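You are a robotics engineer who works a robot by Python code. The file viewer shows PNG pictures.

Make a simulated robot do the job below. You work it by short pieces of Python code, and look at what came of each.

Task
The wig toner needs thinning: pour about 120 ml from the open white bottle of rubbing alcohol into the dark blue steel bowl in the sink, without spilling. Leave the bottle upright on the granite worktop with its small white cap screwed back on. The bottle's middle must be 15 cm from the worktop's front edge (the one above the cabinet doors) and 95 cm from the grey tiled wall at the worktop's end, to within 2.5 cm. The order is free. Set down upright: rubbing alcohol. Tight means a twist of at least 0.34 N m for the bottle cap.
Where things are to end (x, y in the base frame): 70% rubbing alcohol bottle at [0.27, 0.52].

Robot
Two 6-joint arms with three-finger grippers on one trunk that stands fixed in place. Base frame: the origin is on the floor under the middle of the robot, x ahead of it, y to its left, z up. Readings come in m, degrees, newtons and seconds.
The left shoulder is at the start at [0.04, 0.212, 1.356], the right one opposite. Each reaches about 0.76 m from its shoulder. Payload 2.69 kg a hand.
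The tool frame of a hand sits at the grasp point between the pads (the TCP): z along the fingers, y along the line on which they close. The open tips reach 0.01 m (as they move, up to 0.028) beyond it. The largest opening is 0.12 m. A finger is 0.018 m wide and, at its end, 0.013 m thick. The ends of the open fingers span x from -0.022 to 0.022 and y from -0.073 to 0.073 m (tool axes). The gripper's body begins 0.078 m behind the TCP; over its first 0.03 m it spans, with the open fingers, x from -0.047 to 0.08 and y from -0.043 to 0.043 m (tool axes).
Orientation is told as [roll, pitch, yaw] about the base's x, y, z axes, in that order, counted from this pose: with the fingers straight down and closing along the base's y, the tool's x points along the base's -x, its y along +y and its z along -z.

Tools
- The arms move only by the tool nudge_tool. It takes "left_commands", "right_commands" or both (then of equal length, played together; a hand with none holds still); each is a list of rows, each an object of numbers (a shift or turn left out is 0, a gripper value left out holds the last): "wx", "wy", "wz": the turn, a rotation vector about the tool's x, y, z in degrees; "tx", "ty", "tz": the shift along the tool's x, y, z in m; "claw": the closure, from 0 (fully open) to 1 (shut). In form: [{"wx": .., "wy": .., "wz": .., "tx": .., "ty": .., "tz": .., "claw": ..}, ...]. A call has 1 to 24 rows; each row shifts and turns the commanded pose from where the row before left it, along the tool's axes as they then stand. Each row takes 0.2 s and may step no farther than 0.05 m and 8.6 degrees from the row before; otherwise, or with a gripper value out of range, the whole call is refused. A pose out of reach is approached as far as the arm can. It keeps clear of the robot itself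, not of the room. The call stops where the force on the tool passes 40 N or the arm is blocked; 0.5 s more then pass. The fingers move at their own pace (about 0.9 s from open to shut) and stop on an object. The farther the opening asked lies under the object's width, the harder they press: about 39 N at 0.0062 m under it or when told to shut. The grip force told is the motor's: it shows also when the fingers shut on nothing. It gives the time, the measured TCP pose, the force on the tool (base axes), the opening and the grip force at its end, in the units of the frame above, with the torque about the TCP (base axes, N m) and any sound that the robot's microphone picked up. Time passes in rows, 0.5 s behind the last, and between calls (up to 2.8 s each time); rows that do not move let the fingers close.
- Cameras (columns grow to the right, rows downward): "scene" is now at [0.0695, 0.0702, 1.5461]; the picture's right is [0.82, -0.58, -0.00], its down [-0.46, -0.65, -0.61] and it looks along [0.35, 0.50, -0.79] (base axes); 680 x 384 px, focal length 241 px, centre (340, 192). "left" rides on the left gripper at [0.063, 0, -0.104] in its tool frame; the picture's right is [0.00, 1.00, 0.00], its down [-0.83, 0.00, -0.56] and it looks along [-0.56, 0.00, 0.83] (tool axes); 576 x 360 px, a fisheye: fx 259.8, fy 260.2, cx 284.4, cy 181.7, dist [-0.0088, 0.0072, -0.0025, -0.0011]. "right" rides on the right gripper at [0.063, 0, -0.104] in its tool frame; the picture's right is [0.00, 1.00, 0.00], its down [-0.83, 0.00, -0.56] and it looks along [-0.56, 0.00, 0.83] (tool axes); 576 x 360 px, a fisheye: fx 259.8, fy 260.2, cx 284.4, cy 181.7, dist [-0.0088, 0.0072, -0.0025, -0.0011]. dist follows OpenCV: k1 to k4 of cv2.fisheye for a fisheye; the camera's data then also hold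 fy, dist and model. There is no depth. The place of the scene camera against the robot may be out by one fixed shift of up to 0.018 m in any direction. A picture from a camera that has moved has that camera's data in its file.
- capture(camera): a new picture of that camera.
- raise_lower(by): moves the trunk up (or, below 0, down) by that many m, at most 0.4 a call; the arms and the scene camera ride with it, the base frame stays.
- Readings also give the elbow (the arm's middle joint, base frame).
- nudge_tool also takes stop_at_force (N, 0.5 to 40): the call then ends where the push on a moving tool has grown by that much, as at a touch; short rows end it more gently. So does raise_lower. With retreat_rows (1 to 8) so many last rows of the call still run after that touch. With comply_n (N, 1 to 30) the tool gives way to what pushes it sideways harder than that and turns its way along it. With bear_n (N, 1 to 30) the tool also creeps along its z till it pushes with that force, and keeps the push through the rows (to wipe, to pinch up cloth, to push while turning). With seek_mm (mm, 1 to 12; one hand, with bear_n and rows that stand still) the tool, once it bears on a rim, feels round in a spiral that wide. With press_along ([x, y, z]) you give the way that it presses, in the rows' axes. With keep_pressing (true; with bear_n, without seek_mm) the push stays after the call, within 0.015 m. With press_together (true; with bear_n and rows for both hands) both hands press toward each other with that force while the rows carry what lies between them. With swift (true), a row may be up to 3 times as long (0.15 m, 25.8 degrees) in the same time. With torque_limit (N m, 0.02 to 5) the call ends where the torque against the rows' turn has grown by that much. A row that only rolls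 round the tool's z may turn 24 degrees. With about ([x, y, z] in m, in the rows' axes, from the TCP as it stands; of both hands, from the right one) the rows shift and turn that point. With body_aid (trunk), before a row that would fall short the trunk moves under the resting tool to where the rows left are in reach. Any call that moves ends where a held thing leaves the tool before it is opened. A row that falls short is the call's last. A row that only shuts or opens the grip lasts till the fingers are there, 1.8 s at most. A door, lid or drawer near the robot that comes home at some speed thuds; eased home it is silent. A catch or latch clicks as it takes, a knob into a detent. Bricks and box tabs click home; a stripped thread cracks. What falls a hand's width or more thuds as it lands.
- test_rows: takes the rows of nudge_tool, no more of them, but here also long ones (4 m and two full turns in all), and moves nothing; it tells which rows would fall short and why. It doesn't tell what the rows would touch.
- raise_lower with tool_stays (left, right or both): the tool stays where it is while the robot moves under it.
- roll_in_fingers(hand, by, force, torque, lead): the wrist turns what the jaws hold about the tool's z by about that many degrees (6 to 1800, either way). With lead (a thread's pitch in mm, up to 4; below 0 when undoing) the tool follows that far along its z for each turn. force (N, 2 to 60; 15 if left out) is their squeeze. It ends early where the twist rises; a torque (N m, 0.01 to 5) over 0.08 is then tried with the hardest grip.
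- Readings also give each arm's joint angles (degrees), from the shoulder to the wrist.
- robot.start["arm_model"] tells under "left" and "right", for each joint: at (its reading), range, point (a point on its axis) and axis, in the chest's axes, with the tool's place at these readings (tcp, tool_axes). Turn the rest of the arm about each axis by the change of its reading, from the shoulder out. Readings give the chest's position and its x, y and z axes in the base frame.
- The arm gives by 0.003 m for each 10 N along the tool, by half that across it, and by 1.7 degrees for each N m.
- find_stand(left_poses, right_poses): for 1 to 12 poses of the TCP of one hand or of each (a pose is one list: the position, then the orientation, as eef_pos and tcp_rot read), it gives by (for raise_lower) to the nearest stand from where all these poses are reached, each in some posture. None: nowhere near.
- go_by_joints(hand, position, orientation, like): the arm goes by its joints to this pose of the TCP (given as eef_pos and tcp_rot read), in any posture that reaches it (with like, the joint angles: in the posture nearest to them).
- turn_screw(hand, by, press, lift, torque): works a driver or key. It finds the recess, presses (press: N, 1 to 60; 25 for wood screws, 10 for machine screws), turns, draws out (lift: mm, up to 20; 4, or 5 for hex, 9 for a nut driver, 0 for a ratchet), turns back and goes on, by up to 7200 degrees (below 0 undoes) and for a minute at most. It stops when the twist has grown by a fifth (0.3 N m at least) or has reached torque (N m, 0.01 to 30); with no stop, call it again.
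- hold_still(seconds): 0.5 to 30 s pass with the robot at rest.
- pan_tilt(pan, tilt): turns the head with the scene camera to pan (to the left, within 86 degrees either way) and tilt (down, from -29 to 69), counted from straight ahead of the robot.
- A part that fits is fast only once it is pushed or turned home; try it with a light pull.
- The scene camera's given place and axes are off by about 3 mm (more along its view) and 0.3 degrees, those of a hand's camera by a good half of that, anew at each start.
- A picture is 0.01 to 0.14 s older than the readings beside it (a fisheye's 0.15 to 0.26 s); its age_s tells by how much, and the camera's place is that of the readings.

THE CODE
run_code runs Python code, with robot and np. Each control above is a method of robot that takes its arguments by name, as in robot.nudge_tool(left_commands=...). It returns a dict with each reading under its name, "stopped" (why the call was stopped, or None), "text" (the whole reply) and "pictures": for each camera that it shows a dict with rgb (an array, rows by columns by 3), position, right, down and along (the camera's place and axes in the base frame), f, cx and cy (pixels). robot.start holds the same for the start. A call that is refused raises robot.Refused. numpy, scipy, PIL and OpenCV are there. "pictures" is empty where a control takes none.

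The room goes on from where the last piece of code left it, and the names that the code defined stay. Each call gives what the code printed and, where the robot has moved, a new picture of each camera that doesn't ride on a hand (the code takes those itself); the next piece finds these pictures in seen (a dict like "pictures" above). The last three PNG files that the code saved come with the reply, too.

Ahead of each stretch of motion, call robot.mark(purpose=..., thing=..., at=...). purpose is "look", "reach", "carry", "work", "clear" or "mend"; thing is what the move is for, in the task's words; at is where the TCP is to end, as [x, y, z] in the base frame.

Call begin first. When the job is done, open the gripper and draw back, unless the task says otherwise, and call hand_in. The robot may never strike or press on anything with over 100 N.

Request:
begin()

```text
The code runs in /workdir/runs/start0.
time: 0.0
left_eef_pos: [0.3482, 0.3676, 1.2411]
left_tcp_rot: [0.0, 0.0, 0.0]
left_ft_force: [0.4, 0.2, 0.3]
left_torque: [0.03, 0.05, 0.0]
left_width: 0.12
left_finger_force: 0.0
left_joint angles: [-17.1, 140.9, 0.0, 107.8, 135.6, -59.6, 12.9]
left_elbow: [0.1338, 0.3963, 1.5633]
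right_eef_pos: [0.5536, -0.2113, 1.1366]
right_tcp_rot: [-0.1, 0.1, 0.0]
right_ft_force: [-0.3, -0.2, -0.1]
right_torque: [0.0, -0.02, -0.01]
right_width: 0.1199
right_finger_force: 0.0
right_joint angles: [69.8, 0.0, 0.0, 45.3, 0.0, -115.2, 0.0]
right_elbow: [0.3234, -0.2111, 1.2802]
trunk travel left (down, up): [-0.482, 0.015]
chest position: [0.0003, 0.0015, 1.3549]
chest axes: [[1.0, 0.0, -0.0002], [0.0, 1.0, -0.0001], [0.0002, 0.0001, 1.0]]
head pan, tilt: [54.8, 52.5]
at 0 s; pictures: scene
```

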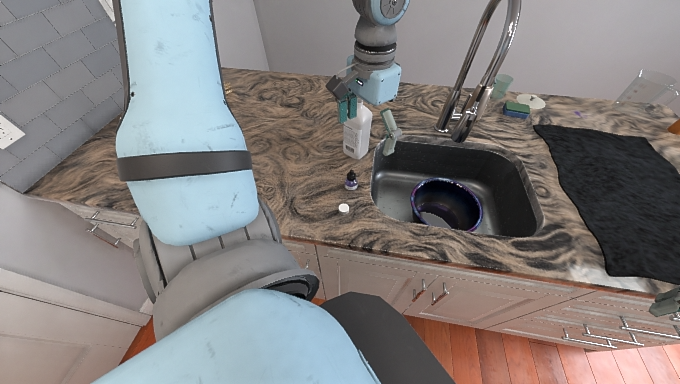

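```python
import cv2, json
from PIL import Image
print({k:(v if k not in('pictures',) else list(v)) for k,v in robot.start.items() if k!='text'})
def save(img,name,scale=1,box=None):
    if box: img=img[box[1]:box[3],box[0]:box[2]]
    im=Image.fromarray(img)
    if scale!=1: im=im.resize((int(im.width*scale),int(im.height*scale)),Image.LANCZOS)
    im.save(name)
S0=robot.capture(camera='scene')['pictures']['scene']
L0=robot.capture(camera='left')['pictures']['left']
R0=robot.capture(camera='right')['pictures']['right']
for p in (S0,L0,R0): print({k:v for k,v in p.items() if k!='rgb'})
save(S0['rgb'],'s0.png',4,(290,60,560,260))
save(L0['rgb'],'l0.png',2)
save(R0['rgb'],'r0.png',2)
```

```text
{'stopped': None, 'time': 0.0, 'left_eef_pos': [0.3482, 0.3676, 1.2411], 'left_tcp_rot': [0.0, 0.0, 0.0], 'left_ft_force': [0.4, 0.2, 0.3], 'left_torque': [0.03, 0.05, 0.0], 'left_width': 0.12, 'left_finger_force': 0.0, 'left_joint angles': [-17.1, 140.9, 0.0, 107.8, 135.6, -59.6, 12.9], 'left_elbow': [0.1338, 0.3963, 1.5633], 'right_eef_pos': [0.5536, -0.2113, 1.1366], 'right_tcp_rot': [-0.1, 0.1, 0.0], 'right_ft_force': [-0.3, -0.2, -0.1], 'right_torque': [0.0, -0.02, -0.01], 'right_width': 0.1199, 'right_finger_force': 0.0, 'right_joint angles': [69.8, 0.0, 0.0, 45.3, 0.0, -115.2, 0.0], 'right_elbow': [0.3234, -0.2111, 1.2802], 'trunk travel left (down, up)': [-0.482, 0.015], 'chest position': [0.0003, 0.0015, 1.3549], 'chest axes': [[1.0, 0.0, -0.0002], [0.0, 1.0, -0.0001], [0.0002, 0.0001, 1.0]], 'head pan, tilt': [54.8, 52.5], 'pictures': ['scene', 'right', 'left'], 'arm_model': {'left': {'at': [-17.06, 140.87, 0.0, 107.79, 135.62, -59.6, 12.92], 'range': [[-66.0, 170.0], [-23.0, 147.0], [0.0, 0.0], [2.0, 144.0], [-164.0, 164.0], [-115.0, 115.0], [-172.0, 172.0]], 'point': [[0.0397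, 0.1472, 0.0001], [0.0397, 0.2119, 0.0001], [0.0597, 0.2674, 0.0654], [0.1329, 0.3968, 0.2094], [0.2113, 0.3987, 0.1879], [0.3479, 0.3674, 0.1057], [0.3479, 0.3674, 0.0507]], 'axis': [[0.0, -1.0, -0.0001], [0.956, 0.0, -0.2932], [0.0, 0.0, 0.0], [-0.185, 0.7759, -0.6032], [-0.8408, 0.1927, 0.5058], [-0.2236, -0.9747, -0.0002], [-0.0002, -0.0002, 1.0]], 'slides': [False, False, False, False, False, False, False], 'tcp': [0.3479, 0.3675, -0.1147], 'tool_axes': [[-1.0, 0.0, -0.0002], [0.0, 1.0, 0.0002], [0.0002, 0.0002, -1.0]]}, 'right': {'at': [69.78, 0.0, 0.0, 45.34, 0.0, -115.17, 0.0], 'range': [[-66.0, 170.0], [-23.0, 147.0], [0.0, 0.0], [2.0, 144.0], [-164.0, 164.0], [-115.0, 115.0], [-172.0, 172.0]], 'point': [[0.0397, -0.1476, 0.0001], [0.0397, -0.2122, 0.0001], [0.1223, -0.2122, -0.0303], [0.3244, -0.2122, -0.0752], [0.4054, -0.2122, -0.0678], [0.5524, -0.2123, 0.0012], [0.5524, -0.2122, -0.0538]], 'axis': [[0.0, -1.0, -0.0001], [-0.3454, 0.0001, -0.9384], [0.0, 0.0, 0.0], [0.0, -1.0, -0.0001], [0.9053, -0.0001, 0.4247], [0.0, -1.0, -0.0001], [-0.0006, 0.0001, -1.0]], 'slides': [False, False, False, False, False, False, False], 'tcp': [0.5523, -0.2122, -0.2192], 'tool_axes': [[-1.0, 0.0, 0.0006], [0.0, 1.0, 0.0001], [-0.0006, 0.0001, -1.0]]}}}
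{'position': array([0.0695, 0.0702, 1.5461]), 'right': array([ 8.176e-01, -5.757e-01, -1.000e-04]), 'down': array([-0.457 , -0.649 , -0.6082]), 'along': array([ 0.3501,  0.4973, -0.7938]), 'f': 241.2, 'cx': 340.0, 'cy': 192.0, 'age_s': 0.036}
{'position': array([0.2847, 0.3684, 1.345 ]), 'right': array([ 4.7e-03,  1.0e+00, -9.0e-04]), 'down': array([ 0.8314, -0.0035,  0.5556]), 'along': array([ 0.5556, -0.0033, -0.8315]), 'f': 259.8, 'cx': 284.4, 'cy': 181.7, 'fy': 260.2, 'dist': array([-0.0088,  0.0072, -0.0025, -0.0011]), 'model': 'fisheye', 'age_s': 0.243}
{'position': array([ 0.4893, -0.2117,  1.2406]), 'right': array([-4.5e-03,  1.0e+00, -1.0e-04]), 'down': array([0.832 , 0.0038, 0.5548]), 'along': array([ 0.5548,  0.0025, -0.832 ]), 'f': 259.8, 'cx': 284.4, 'cy': 181.7, 'fy': 260.2, 'dist': array([-0.0088,  0.0072, -0.0025, -0.0011]), 'model': 'fisheye', 'age_s': 0.22}
at 0 s; pictures: s0.png, l0.png, r0.png
```

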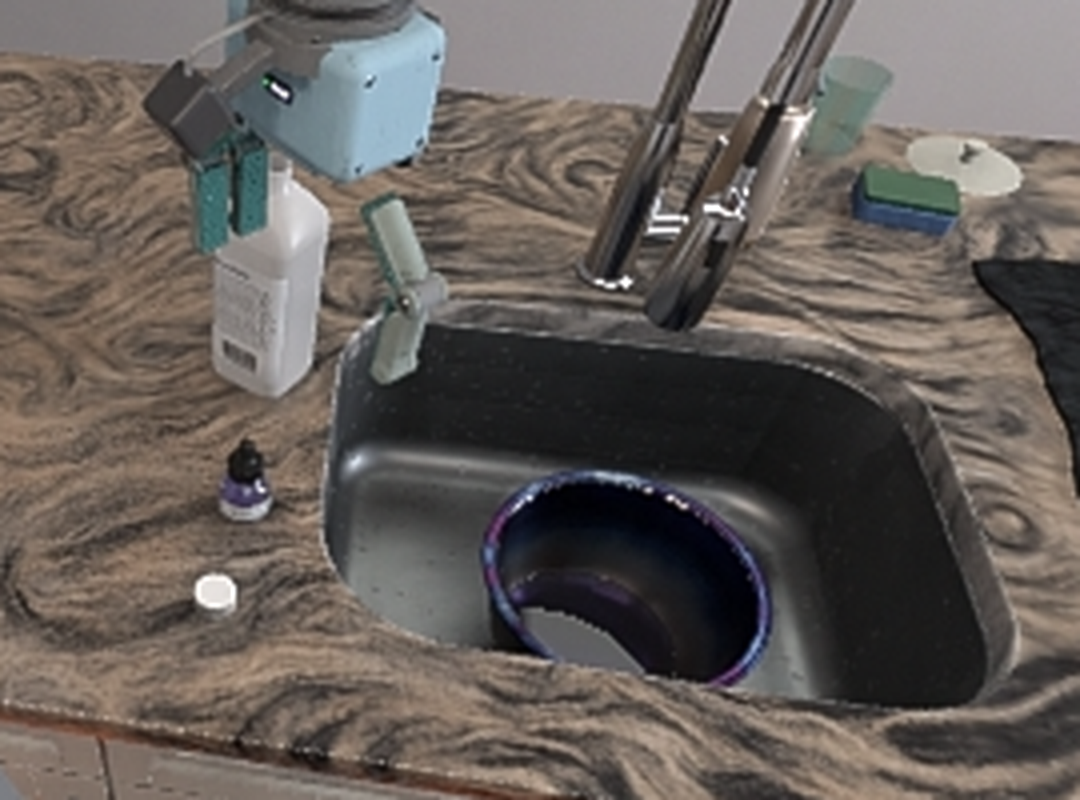

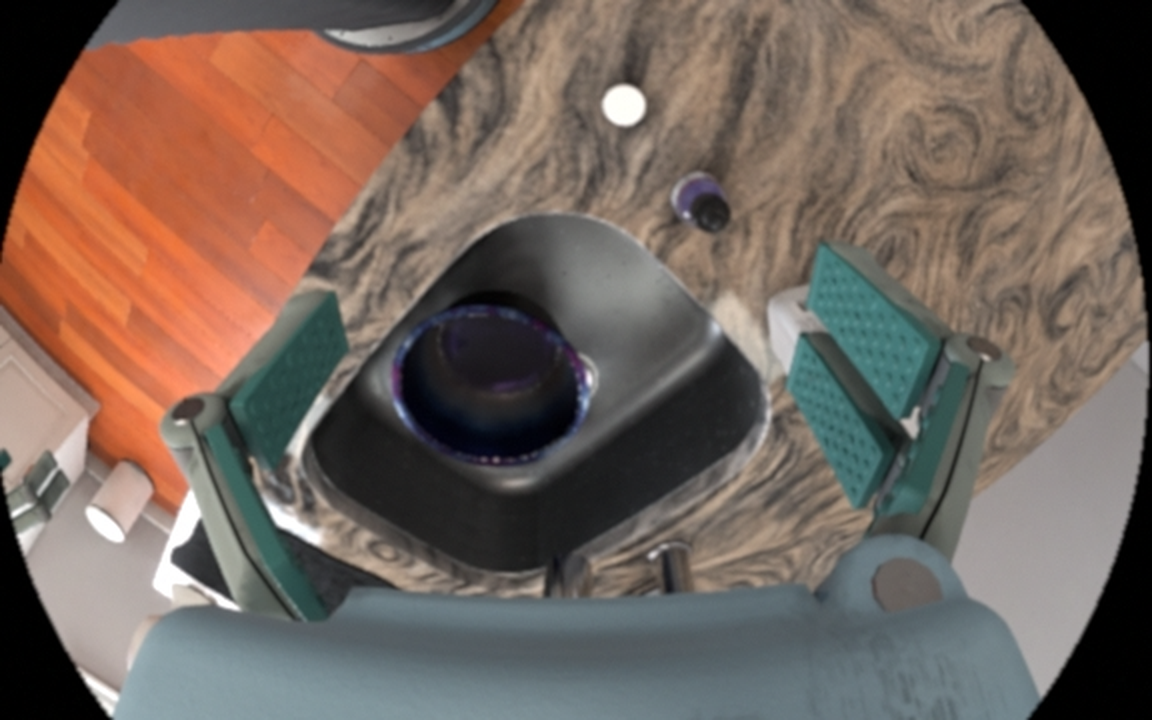

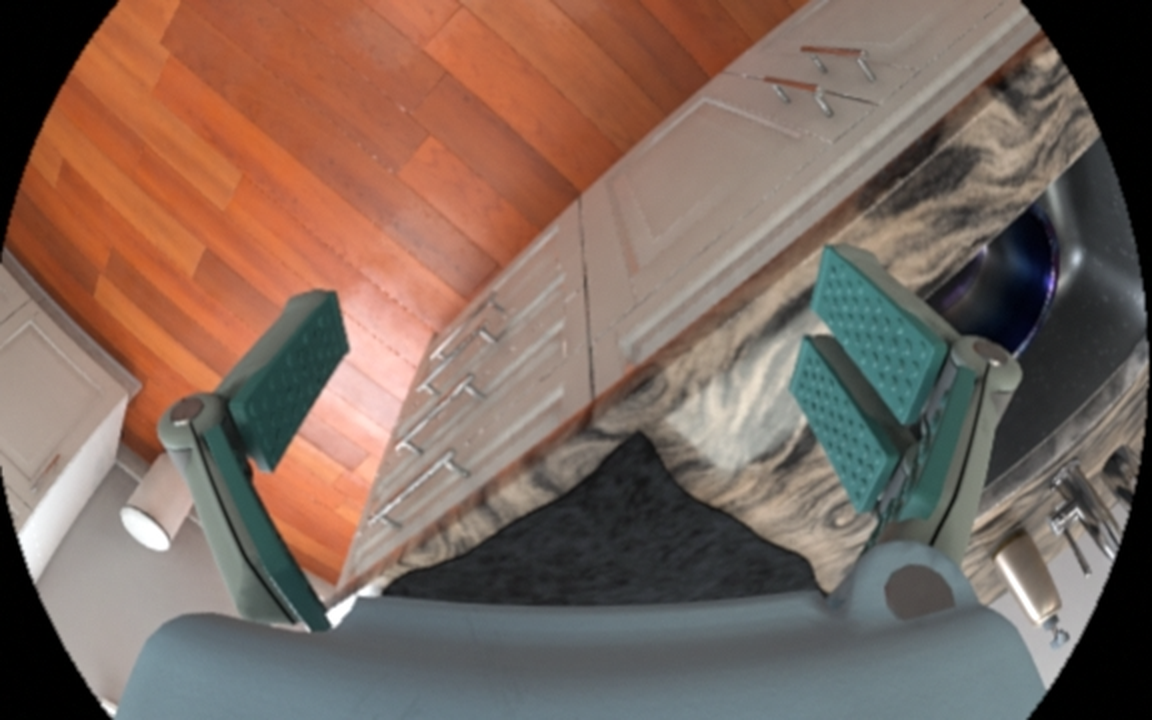

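```python
from scipy.spatial.transform import Rotation as Rot, Slerp
from scipy.optimize import least_squares
np.set_printoptions(precision=4,suppress=True,linewidth=160)
def ray(p,u,v):
    if p.get('model')=='fisheye':
        x=(u-p['cx'])/p['f']; y=(v-p['cy'])/p['fy']; rd=np.hypot(x,y); th=rd; k=p['dist']
        for _ in range(20):
            th=rd/(1+k[0]*th**2+k[1]*th**4+k[2]*th**6+k[3]*th**8)
        d=np.array([x/max(rd,1e-9)*np.sin(th),y/max(rd,1e-9)*np.sin(th),np.cos(th)])
    else:
        d=np.array([(u-p['cx'])/p['f'],(v-p['cy'])/p['f'],1.])
    w=d[0]*np.array(p['right'])+d[1]*np.array(p['down'])+d[2]*np.array(p['along'])
    return np.array(p['position']),w/np.linalg.norm(w)
def proj(p,X):
    X=np.asarray(X,float)-p['position']
    x=X@p['right'];y=X@p['down'];z=X@p['along']
    if p.get('model')=='fisheye':
        r=np.hypot(x,y);th=np.arctan2(r,z);k=p['dist']
        rd=th*(1+k[0]*th**2+k[1]*th**4+k[2]*th**6+k[3]*th**8)
        return np.stack([p['cx']+p['f']*rd*x/np.maximum(r,1e-9),p['cy']+p['fy']*rd*y/np.maximum(r,1e-9)],-1)
    return np.stack([p['cx']+p['f']*x/z,p['cy']+p['f']*y/z],-1)
def tri(*obs):
    A=np.zeros((3,3));b=np.zeros(3);rs=[ray(*o) for o in obs]
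    for o,d in rs:
        M=np.eye(3)-np.outer(d,d);A+=M;b+=M@o
    X=np.linalg.solve(A,b)
    return X,[round(float(np.linalg.norm(np.cross(X-o,d))),4) for o,d in rs]
def onz(p,u,v,z):
    o,d=ray(p,u,v);return o+d*(z-o[2])/d[2]
def s4(u,v): return (290+(u+.5)/4-.5,60+(v+.5)/4-.5)
def h2(u,v): return ((u+.5)/2-.5,(v+.5)/2-.5)
print('cap',tri((S0,*s4(215,591)),(L0,*h2(624,105))))
print('toner top',tri((S0,*s4(246,443)),(L0,*h2(713,215))))
print('faucet base',tri((S0,*s4(606,272)),(L0,*h2(668,555))))
print('bowl',tri((S0,*s4(626,585)),(L0,*h2(490,385))))
save(S0['rgb'],'s0.png',2)
save(S0['rgb'],'s1.png',10,(325,85,395,170))
```

```text
cap (array([0.3236, 0.4123, 0.9101]), [0.0001, 0.0001])
toner top (array([0.3956, 0.4732, 0.9831]), [0.0005, 0.0005])
faucet base (array([0.8948, 0.5045, 0.913 ]), [0.0052, 0.0052])
bowl (array([0.6929, 0.2594, 0.7875]), [0.0018, 0.0018])
at 0 s; pictures: s0.png, s1.png
```

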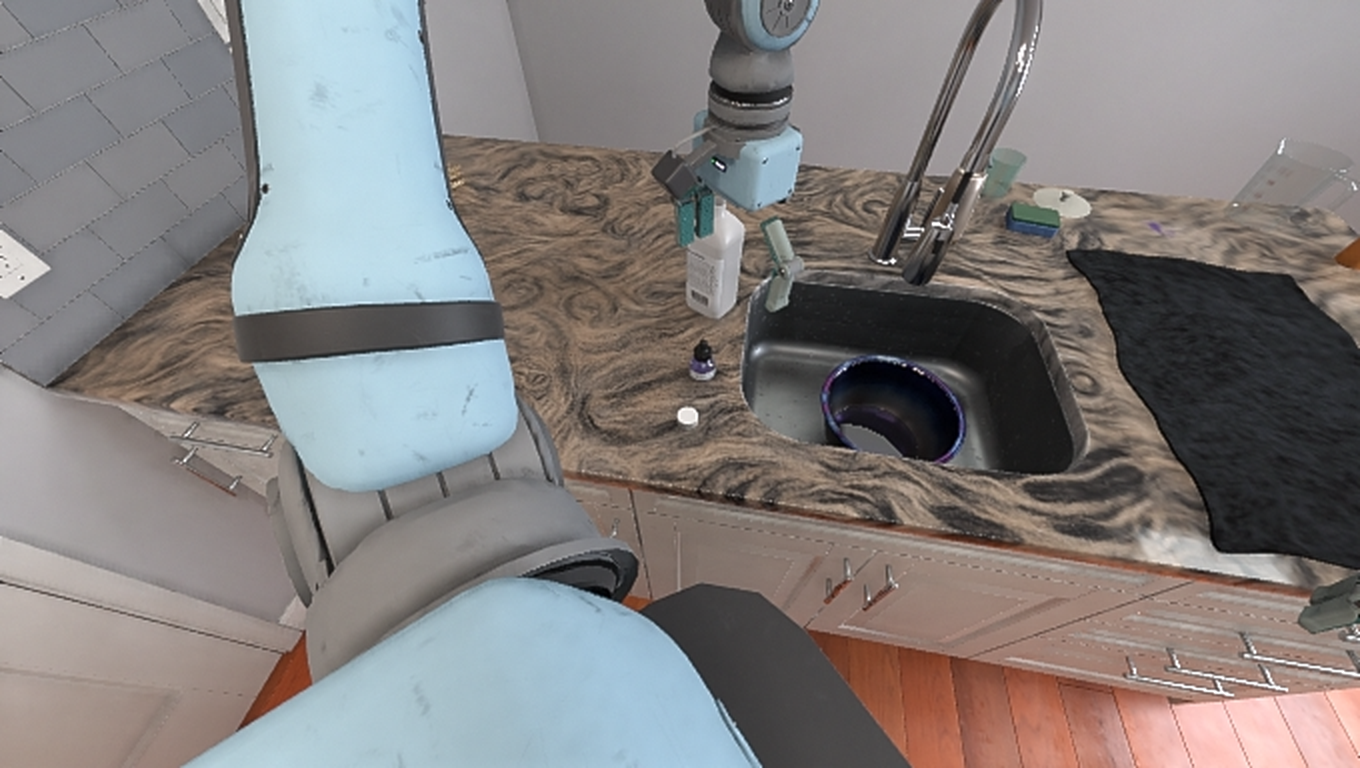

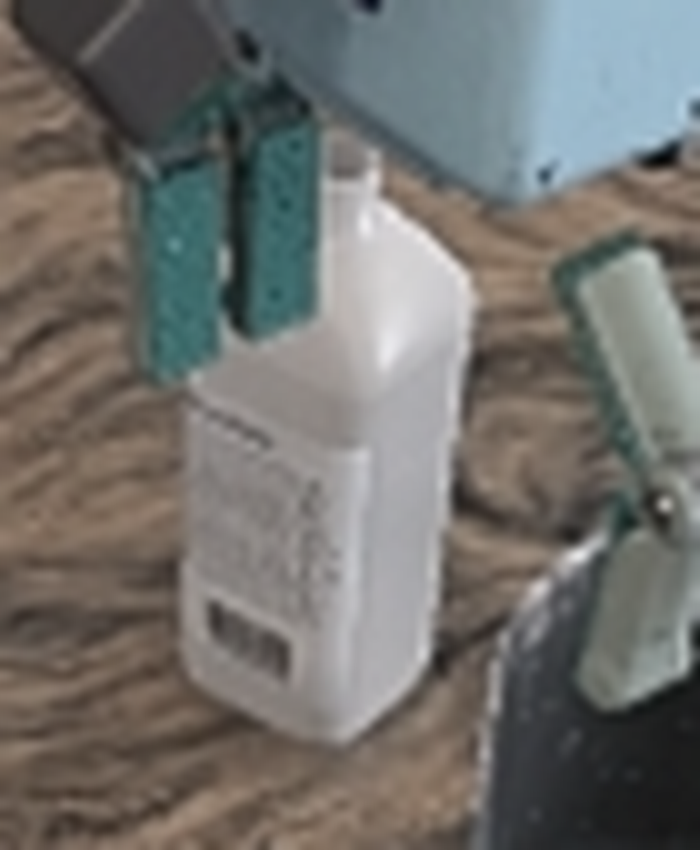

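```python
def ortho(p,z,x0,x1,y0,y1,res=0.001):
    # image: columns = x, rows = -y
    xs=np.arange(x0,x1,res);ys=np.arange(y1,y0,-res)
    X,Y=np.meshgrid(xs,ys);P=np.stack([X,Y,np.full_like(X,z)],-1)
    uv=proj(p,P).astype(np.float32)
    return cv2.remap(p['rgb'],uv[...,0],uv[...,1],cv2.INTER_CUBIC)
def grid(im,x0,x1,y0,y1,res=0.001,step=0.1):
    im=im.copy()
    for x in np.arange(np.ceil(x0/step)*step,x1,step):
        c=int(round((x-x0)/res));cv2.line(im,(c,0),(c,im.shape[0]),(0,255,0),1);cv2.putText(im,'%.2f'%x,(c+2,12),0,0.45,(255,255,0),1)
    for y in np.arange(np.ceil(y0/step)*step,y1,step):
        r=int(round((y1-y)/res));cv2.line(im,(0,r),(im.shape[1],r),(0,255,0),1);cv2.putText(im,'%.2f'%y,(2,r-2),0,0.45,(255,255,0),1)
    return im
def avgcap(cam,n=8):
    ps=[robot.capture(camera=cam)['pictures'][cam] for _ in range(n)]
    p=dict(ps[-1]);p['rgb']=np.mean([q['rgb'].astype(float) for q in ps],0).round().astype(np.uint8);return p
S0=avgcap('scene');L0=avgcap('left');R0=avgcap('right')
def ncc(a,b):
    a=cv2.cvtColor(a,cv2.COLOR_RGB2GRAY).astype(np.float32);b=cv2.cvtColor(b,cv2.COLOR_RGB2GRAY).astype(np.float32)
    a=cv2.GaussianBlur(a,(0,0),2)-cv2.GaussianBlur(a,(0,0),15);b=cv2.GaussianBlur(b,(0,0),2)-cv2.GaussianBlur(b,(0,0),15)
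    r=cv2.matchTemplate(a,b[25:-25,25:-25],cv2.TM_CCOEFF_NORMED);i=np.unravel_index(r.argmax(),r.shape)
    return round(float(r[25,25]),3),round(float(r.max()),3),(i[1]-25,i[0]-25)
for z in np.arange(0.88,0.925,0.005):
    print(round(z,3),[ncc(ortho(S0,z,*b),ortho(L0,z,*b)) for b in [(0.22,0.40,0.5,0.7),(0.3,0.5,0.7,0.9),(0.36,0.46,0.25,0.38)]])
B=(-0.6,1.2,-0.2,1.3)
save(grid(ortho(S0,0.9,*B,res=0.0015),*B,res=0.0015),'o0.png')
B=(0.1,1.1,0,0.9)
save(grid(ortho(L0,0.9,*B),*B),'o1.png')
save(grid(ortho(S0,0.9,*B),*B),'o2.png')
```

```text
0.88 [(0.785, 0.907, (np.int64(5), np.int64(0))), (0.465, 0.937, (np.int64(2), np.int64(7))), (-0.176, 0.769, (np.int64(2), np.int64(-10)))]
0.885 [(0.846, 0.916, (np.int64(3), np.int64(1))), (0.405, 0.944, (np.int64(1), np.int64(8))), (0.084, 0.743, (np.int64(1), np.int64(-8)))]
0.89 [(0.751, 0.931, (np.int64(2), np.int64(3))), (0.331, 0.951, (np.int64(-1), np.int64(9))), (0.401, 0.715, (np.int64(0), np.int64(-5)))]
0.895 [(0.534, 0.94, (np.int64(0), np.int64(5))), (0.239, 0.958, (np.int64(-2), np.int64(10))), (0.627, 0.69, (np.int64(-1), np.int64(-3)))]
0.9 [(0.275, 0.948, (np.int64(-2), np.int64(6))), (0.138, 0.963, (np.int64(-3), np.int64(11))), (0.622, 0.662, (np.int64(-2), np.int64(0)))]
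0.905 [(0.035, 0.959, (np.int64(-3), np.int64(8))), (0.039, 0.967, (np.int64(-4), np.int64(12))), (0.43, 0.635, (np.int64(-3), np.int64(2)))]
0.91 [(-0.124, 0.96, (np.int64(-5), np.int64(9))), (-0.062, 0.972, (np.int64(-6), np.int64(12))), (0.211, 0.604, (np.int64(-5), np.int64(4)))]
0.915 [(-0.209, 0.968, (np.int64(-6), np.int64(11))), (-0.144, 0.976, (np.int64(-7), np.int64(13))), (0.075, 0.57, (np.int64(-6), np.int64(7)))]
0.92 [(-0.235, 0.968, (np.int64(-8), np.int64(12))), (-0.193, 0.978, (np.int64(-8), np.int64(14))), (0.018, 0.533, (np.int64(-7), np.int64(9)))]
0.925 [(-0.216, 0.971, (np.int64(-9), np.int64(14))), (-0.215, 0.976, (np.int64(-9), np.int64(15))), (-0.02, 0.493, (np.int64(-9), np.int64(11)))]
at 0 s; pictures: o0.png, o1.png, o2.png
```

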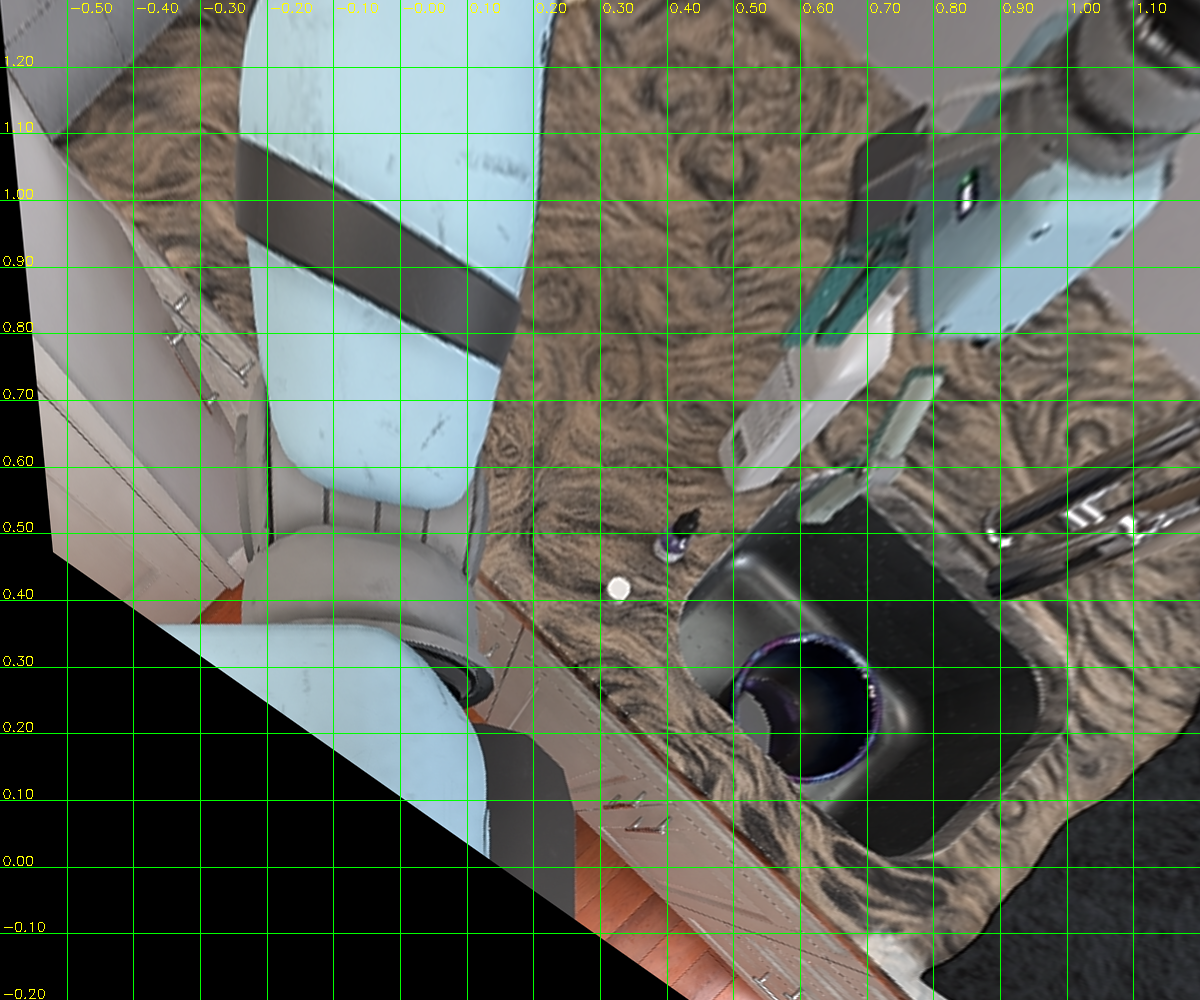

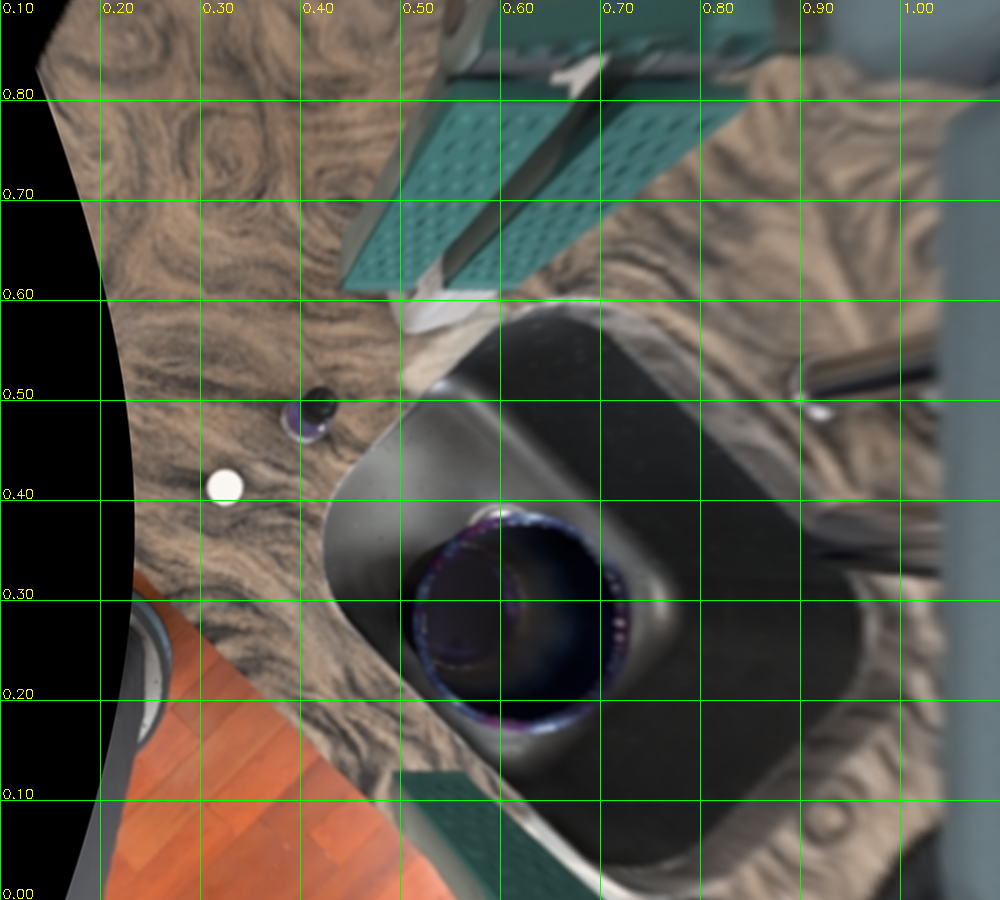

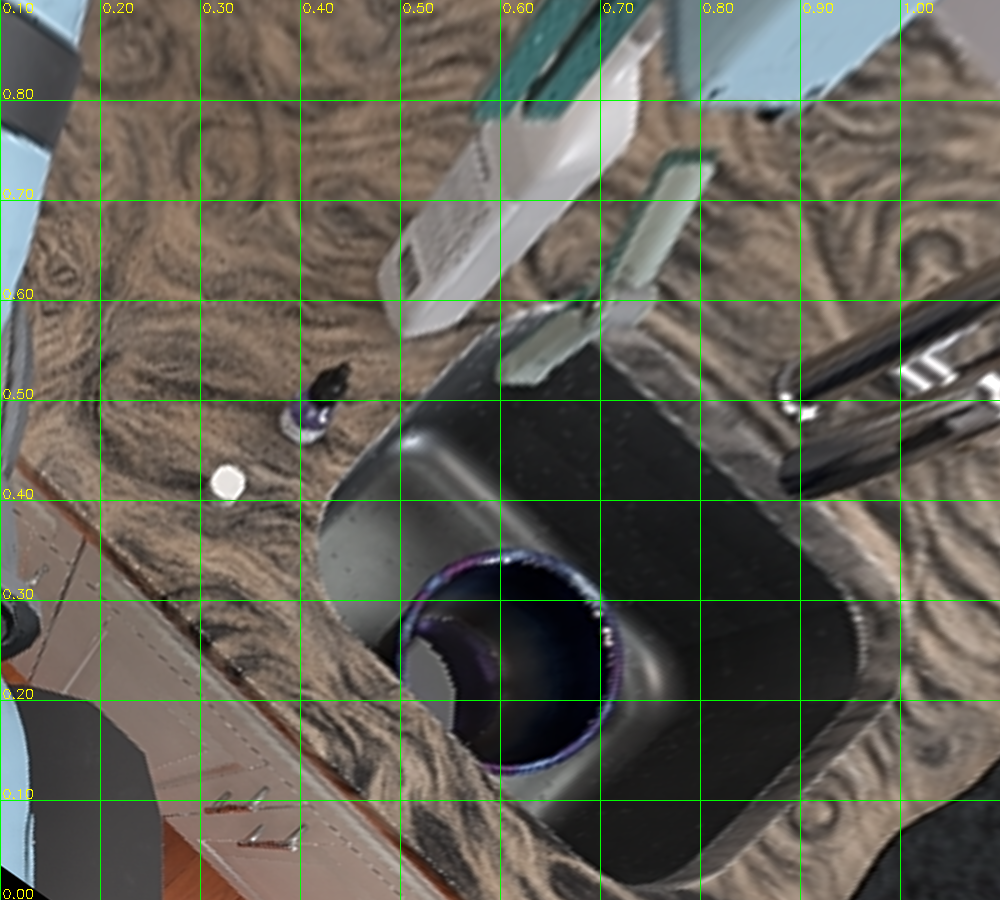

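```python
AM=robot.start['arm_model']
RB=np.array([[-1,0,0],[0,1,0],[0,0,-1.]])
def rpy2R(r): return Rot.from_euler('xyz',r,degrees=True).as_matrix()@RB
def R2rpy(R): return Rot.from_matrix(R@RB.T).as_euler('xyz',degrees=True)
def rod(a,t):
    K=np.array([[0,-a[2],a[1]],[a[2],0,-a[0]],[-a[1],a[0],0]]);return np.eye(3)+np.sin(t)*K+(1-np.cos(t))*K@K
MD={h:dict(at=np.array(AM[h]['at']),P=np.array(AM[h]['point']),A=np.array([np.array(a)/max(np.linalg.norm(a),1e-9) for a in AM[h]['axis']]),tcp=np.array(AM[h]['tcp']),T=np.array(AM[h]['tool_axes']).T,rg=np.array(AM[h]['range'])) for h in AM}
JI=[0,1,3,4,5,6]
def fk(q,cz=1.355,h='left',full=False):
    m=MD[h];R=np.eye(3);t=np.array([0.0003,0.0005,cz+0.0005]);pts=[];axs=[]
    for i in range(7):
        pts.append(R@m['P'][i]+t);axs.append(R@m['A'][i])
        if i==2: continue
        Ri=rod(m['A'][i],np.radians(q[i]-m['at'][i]))
        t=t+R@(m['P'][i]-Ri@m['P'][i]);R=R@Ri
    p=R@m['tcp']+t;Rt=R@m['T']
    return (p,Rt,np.array(pts),np.array(axs)) if full else (p,Rt)
def ik(p,R,q0,cz=1.355,h='left',it=60,lim=True):
    q=np.array(q0,float);m=MD[h]
    for _ in range(it):
        pp,RR,pts,axs=fk(q,cz,h,True)
        e=np.r_[p-pp,0.2*Rot.from_matrix(R@RR.T).as_rotvec()]
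        if np.linalg.norm(e)<2e-5: break
        J=np.array([np.r_[np.cross(axs[i],pp-pts[i]),0.2*axs[i]] for i in JI]).T
        d=np.degrees(np.linalg.solve(J.T@J+1e-5*np.eye(6),J.T@e))
        d*=min(1,20/np.abs(d).max());q[JI]+=d
        if lim: q=np.clip(q,m['rg'][:,0],m['rg'][:,1])
    return q,np.linalg.norm(e)
rng=np.random.default_rng(0)
def ikall(p,R,cz,h='left',n=24):
    out=[];m=MD[h]
    for k in range(n):
        q0=m['rg'][:,0]+(0.1+0.8*rng.random(7))*(m['rg'][:,1]-m['rg'][:,0])
        q,e=ik(np.array(p),R,q0,cz,h)
        if e<1e-4 and not any(np.abs(q-o).max()<2 for o in out): out.append(q)
    return sorted(out,key=lambda q:(round(q[1]),q[5]))
print(fk(robot.start['left_joint angles']))
# dense matches on the worktop
def matches(pa,pb,z,centers,half=0.04,s=22):
    out=[]
    for c in centers:
        b=(c[0]-half-s*.001,c[0]+half+s*.001-1e-6,c[1]-half-s*.001+1e-6,c[1]+half+s*.001)
        f=lambda p:(lambda a:cv2.GaussianBlur(a,(0,0),2)-cv2.GaussianBlur(a,(0,0),10))(cv2.cvtColor(ortho(p,z,*b),cv2.COLOR_RGB2GRAY).astype(np.float32))
        a=f(pa);bb=f(pb)
        r=cv2.matchTemplate(a,bb[s:-s,s:-s],cv2.TM_CCOEFF_NORMED);i,j=np.unravel_index(r.argmax(),r.shape)
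        if r.max()<0.85 or i in(0,2*s) or j in (0,2*s): continue
        di=0.5*(r[i-1,j]-r[i+1,j])/(r[i-1,j]-2*r[i,j]+r[i+1,j]);dj=0.5*(r[i,j-1]-r[i,j+1])/(r[i,j-1]-2*r[i,j]+r[i,j+1])
        Xa=np.array([c[0]+(j+dj-s)*.001,c[1]-(i+di-s)*.001,z]);Xb=np.array([c[0],c[1],z])
        out.append((proj(pa,Xa),proj(pb,Xb),Xb,Xa-Xb,r.max()))
    return out
cs=[(x,y) for x in np.arange(0.2,1.05,0.04) for y in np.arange(-0.2,1.2,0.04) if x+y>0.62]
U=np.array([1,-1])/2**.5;V=np.array([1,1])/2**.5
def insink(c,m=0.03): return -0.0-m<np.dot(c,U)<0.54+m and 0.51-m<np.dot(c,V)<0.93+m
cs=[c for c in cs if not insink(c)]
mL=matches(S0,L0,0.9,cs,0.03);mR=matches(S0,R0,0.9,cs,0.03)
print(len(mL),len(mR))
for m in mL[::3]+mR: print(m[2],m[3],round(m[4],2))
```

```text
(array([0.3481, 0.368 , 1.2406]), array([[-1.    ,  0.0008, -0.0006],
       [ 0.0008,  1.    ,  0.001 ],
       [ 0.0006,  0.001 , -1.    ]]))
158 34
[0.2 0.8 0.9] [ 0.0021 -0.0122  0.    ] 0.92
[0.24 0.76 0.9 ] [ 0.0003 -0.0107  0.    ] 0.97
[0.24 0.88 0.9 ] [ 0.0005 -0.0141  0.    ] 0.97
[0.28 0.4  0.9 ] [ 0.0015 -0.0013  0.    ] 0.87
[0.28 0.52 0.9 ] [-0.0003 -0.0048  0.    ] 0.98
[0.28 0.64 0.9 ] [-0.0003 -0.0079  0.    ] 0.96
[0.28 0.76 0.9 ] [-0.0005 -0.0109  0.    ] 0.98
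[0.28 0.88 0.9 ] [-0.0001 -0.0142  0.    ] 0.96
[0.32 0.32 0.9 ] [-0.0021  0.0003  0.    ] 0.98
[0.32 0.48 0.9 ] [-0.0019 -0.0032  0.    ] 0.97
[0.32 0.6  0.9 ] [-0.0019 -0.0065  0.    ] 0.96
[0.32 0.72 0.9 ] [-0.0013 -0.0092  0.    ] 0.96
[0.32 0.84 0.9 ] [-0.0012 -0.0128  0.    ] 0.97
[0.32 0.96 0.9 ] [-0.0011 -0.0161  0.    ] 0.96
[0.36 0.28 0.9 ] [-0.0028  0.0013  0.    ] 0.98
[0.36 0.6  0.9 ] [-0.0025 -0.0062  0.    ] 0.95
[0.36 0.72 0.9 ] [-0.0023 -0.0088  0.    ] 0.97
[0.36 0.84 0.9 ] [-0.0022 -0.013   0.    ] 0.98
[0.36 0.96 0.9 ] [-0.0014 -0.016   0.    ] 0.96
[0.36 1.08 0.9 ] [-0.0019 -0.018   0.    ] 0.93
[0.4 0.6 0.9] [-0.0031 -0.0061  0.    ] 0.96
[0.4  0.72 0.9 ] [-0.0032 -0.009   0.    ] 0.98
[0.4  0.84 0.9 ] [-0.003 -0.012  0.   ] 0.97
[0.4  0.96 0.9 ] [-0.0026 -0.0156  0.    ] 0.95
[0.4  1.08 0.9 ] [-0.003 -0.018  0.   ] 0.96
[0.44 0.2  0.9 ] [-0.0052  0.0037  0.    ] 0.98
[0.44 0.76 0.9 ] [-0.0038 -0.0102  0.    ] 0.98
[0.44 0.88 0.9 ] [-0.0039 -0.0132  0.    ] 0.97
[0.44 1.   0.9 ] [-0.0039 -0.0159  0.    ] 0.94
[0.44 1.12 0.9 ] [-0.0042 -0.0195  0.    ] 0.95
[0.48 0.56 0.9 ] [-0.0031 -0.005   0.    ] 0.86
[0.48 0.88 0.9 ] [-0.0049 -0.0128  0.    ] 0.96
[0.48 1.   0.9 ] [-0.0048 -0.0158  0.    ] 0.94
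[0.48 1.12 0.9 ] [-0.0044 -0.0189  0.    ] 0.93
[0.52 1.   0.9 ] [-0.0048 -0.0153  0.    ] 0.93
[0.52 1.12 0.9 ] [-0.0054 -0.0186  0.    ] 0.9
[0.56 1.04 0.9 ] [-0.0061 -0.0165  0.    ] 0.92
[0.56 1.16 0.9 ] [-0.0059 -0.0194  0.    ] 0.85
[0.6  1.12 0.9 ] [-0.0071 -0.0179  0.    ] 0.91
[0.64 1.08 0.9 ] [-0.0079 -0.0169  0.    ] 0.94
[0.68 1.16 0.9 ] [-0.0082 -0.0185  0.    ] 0.94
[ 0.84 -0.04  0.9 ] [-0.0115  0.0067  0.    ] 0.87
[0.84 0.56 0.9 ] [-0.012  -0.0041  0.    ] 0.97
[0.84 0.68 0.9 ] [-0.0094 -0.008   0.    ] 0.89
[0.88 0.6  0.9 ] [-0.0124 -0.0052  0.    ] 0.93
[0.88 0.72 0.9 ] [-0.0121 -0.0077  0.    ] 0.9
[0.92 0.6  0.9 ] [-0.0129 -0.0043  0.    ] 0.96
[0.92 0.72 0.9 ] [-0.0127 -0.007   0.    ] 0.86
[0.96 0.12 0.9 ] [-0.0123  0.0039  0.    ] 0.91
[0.96 0.68 0.9 ] [-0.013  -0.0063  0.    ] 0.92
[0.96 0.8  0.9 ] [-0.0143 -0.009   0.    ] 0.86
[1.   0.64 0.9 ] [-0.0132 -0.0048  0.    ] 0.96
[1.   0.76 0.9 ] [-0.0135 -0.0084  0.    ] 0.96
[0.56 0.08 0.9 ] [-0.0002 -0.0212  0.    ] 0.97
[ 0.84 -0.2   0.9 ] [-0.0083 -0.0131  0.    ] 0.86
[ 0.84 -0.16  0.9 ] [-0.0067 -0.0141  0.    ] 0.88
[ 0.84 -0.12  0.9 ] [-0.0086 -0.0169  0.    ] 0.91
[0.84 0.   0.9 ] [-0.0097 -0.0191  0.    ] 0.96
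[ 0.88 -0.2   0.9 ] [-0.01  -0.013  0.   ] 0.95
[ 0.88 -0.16  0.9 ] [-0.01  -0.017  0.   ] 0.97
[ 0.88 -0.12  0.9 ] [-0.0108 -0.018   0.    ] 0.96
[ 0.88 -0.08  0.9 ] [-0.0099 -0.018   0.    ] 0.96
[ 0.88 -0.04  0.9 ] [-0.0102 -0.0186  0.    ] 0.96
[0.88 0.   0.9 ] [-0.0102 -0.0192  0.    ] 0.96
[0.88 0.04 0.9 ] [-0.0101 -0.0209  0.    ] 0.96
[ 0.92 -0.2   0.9 ] [-0.0113 -0.016   0.    ] 0.97
[ 0.92 -0.16  0.9 ] [-0.0116 -0.0169  0.    ] 0.96
[ 0.92 -0.12  0.9 ] [-0.0114 -0.0187  0.    ] 0.93
[ 0.92 -0.08  0.9 ] [-0.0112 -0.0195  0.    ] 0.96
[ 0.92 -0.04  0.9 ] [-0.0112 -0.0197  0.    ] 0.97
[0.92 0.   0.9 ] [-0.0109 -0.0202  0.    ] 0.95
[0.92 0.04 0.9 ] [-0.0113 -0.0214  0.    ] 0.94
[ 0.96 -0.2   0.9 ] [-0.0128 -0.0159  0.    ] 0.96
[ 0.96 -0.16  0.9 ] [-0.0129 -0.0173  0.    ] 0.96
[ 0.96 -0.12  0.9 ] [-0.0127 -0.0188  0.    ] 0.96
[ 0.96 -0.08  0.9 ] [-0.0127 -0.0199  0.    ] 0.96
[ 0.96 -0.04  0.9 ] [-0.0127 -0.0211  0.    ] 0.97
[0.96 0.   0.9 ] [-0.0117 -0.0213  0.    ] 0.95
[0.96 0.04 0.9 ] [-0.0121 -0.0208  0.    ] 0.97
[ 1.  -0.2  0.9] [-0.0146 -0.0157  0.    ] 0.95
[ 1.   -0.16  0.9 ] [-0.0142 -0.0174  0.    ] 0.95
[ 1.   -0.12  0.9 ] [-0.0143 -0.0186  0.    ] 0.94
[ 1.   -0.08  0.9 ] [-0.0142 -0.0198  0.    ] 0.94
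[ 1.04 -0.2   0.9 ] [-0.0156 -0.0155  0.    ] 0.87
[ 1.04 -0.16  0.9 ] [-0.0154 -0.0177  0.    ] 0.93
[ 1.04 -0.12  0.9 ] [-0.0154 -0.0189  0.    ] 0.91
[ 1.04 -0.08  0.9 ] [-0.0153 -0.0202  0.    ] 0.92
at 0 s; pictures: none, as the robot has not moved
```

```python
def adj(p,d,w,base=False):
    # d,w in camera axes (d in base axes if base)
    q=dict(p);C=np.array([p['right'],p['down'],p['along']]).T
    q['position']=np.array(p['position'])+(np.array(d) if base else C@d)
    C2=C@Rot.from_rotvec(w).as_matrix();q['right'],q['down'],q['along']=C2.T
    return q
def res(x):
    s=adj(S0,x[1:4],x[4:7],True);l=adj(L0,x[7:10],x[10:13]);r=adj(R0,x[13:16],x[16:19]);o=[]
    for ms,h in((mL,l),(mR,r)):
        X=np.array([onz(s,*m[0],x[0]) for m in ms]);o+=list(((proj(h,X)-np.array([m[1] for m in ms]))/0.4).ravel())
    return np.r_[o,x[1:4]/0.01,x[4:7]/0.005,x[7:10]/0.002,x[10:13]/0.003,x[13:16]/0.002,x[16:19]/0.003]
sol=least_squares(res,np.r_[0.9,np.zeros(18)],loss='soft_l1',x_scale=0.001)
CAL=sol.x;print(CAL,np.sqrt(np.diag(np.linalg.inv(sol.jac.T@sol.jac))),np.std(sol.fun))
cS=lambda p:adj(p,CAL[1:4],CAL[4:7],True);cL=lambda p:adj(p,CAL[7:10],CAL[10:13]);cR=lambda p:adj(p,CAL[13:16],CAL[16:19])
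S=cS(S0);L=cL(L0);Rr=cR(R0);ZT=CAL[0]
print('cap',tri((S,*s4(215,591)),(L,*h2(624,105))))
print('toner top',tri((S,*s4(246,443)),(L,*h2(713,215))))
s10=lambda u,v:(325+(u+.5)/10-.5,85+(v+.5)/10-.5)
for uv in [(185,672),(215,703),(300,740),(335,745),(360,735),(425,672)]: print(uv,onz(S,*s10(*uv),ZT))
# bowl rim
ps=[s4(*a) for a in [(487,560),(505,510),(545,483),(600,474),(670,495),(730,540),(762,590),(765,630),(745,670),(515,630),(495,597)]]
pl=[h2(*a) for a in [(396,380),(410,338),(445,314),(490,308),(540,328),(575,360),(586,400),(570,435),(530,456),(485,461),(440,448),(408,420)]]
f=lambda x:[np.linalg.norm(onz(p,*uv,x[2])[:2]-x[:2])-x[3] for p,l in((S,ps),(L,pl)) for uv in l]
b=least_squares(f,[0.69,0.26,0.8,0.12]);print('bowl',b.x,b.fun)
save(S0['rgb'],'s1.png',12,(325,160,385,225))
save(L0['rgb'],'l1.png',8,(280,25,420,195))
```

```text
[ 0.9164  0.0076  0.0043  0.0068 -0.0011 -0.0044 -0.0003  0.0002 -0.0008  0.0011 -0.0013  0.0012 -0.0013 -0.0003  0.0004 -0.001   0.0028 -0.0022  0.0016] [0.0027 0.0023 0.002  0.0023 0.0011 0.0017 0.0018 0.002  0.0018 0.0019 0.0013 0.0015 0.0019 0.002  0.0017 0.0019 0.0025 0.0031 0.0021] 0.9298478762362059
cap (array([0.3222, 0.4103, 0.9309]), [0.0001, 0.0001])
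toner top (array([0.3884, 0.4655, 1.0085]), [0.0012, 0.0012])
(185, 672) [0.4744 0.6258 0.9164]
(215, 703) [0.4739 0.6055 0.9164]
(300, 740) [0.4882 0.5714 0.9164]
(335, 745) [0.4972 0.5619 0.9164]
(360, 735) [0.508  0.5607 0.9164]
(425, 672) [0.549  0.5731 0.9164]
bowl [0.6763 0.2646 0.8263 0.1216] [ 0.0005  0.0001  0.0005  0.0031 -0.0011 -0.0025  0.0006  0.0011  0.0018  0.0011  0.0008 -0.0015 -0.0007 -0.0004  0.0003 -0.0044 -0.0011  0.0023  0.0023
 -0.0038 -0.002   0.0013  0.0017]
at 0 s; pictures: s1.png, l1.png
```

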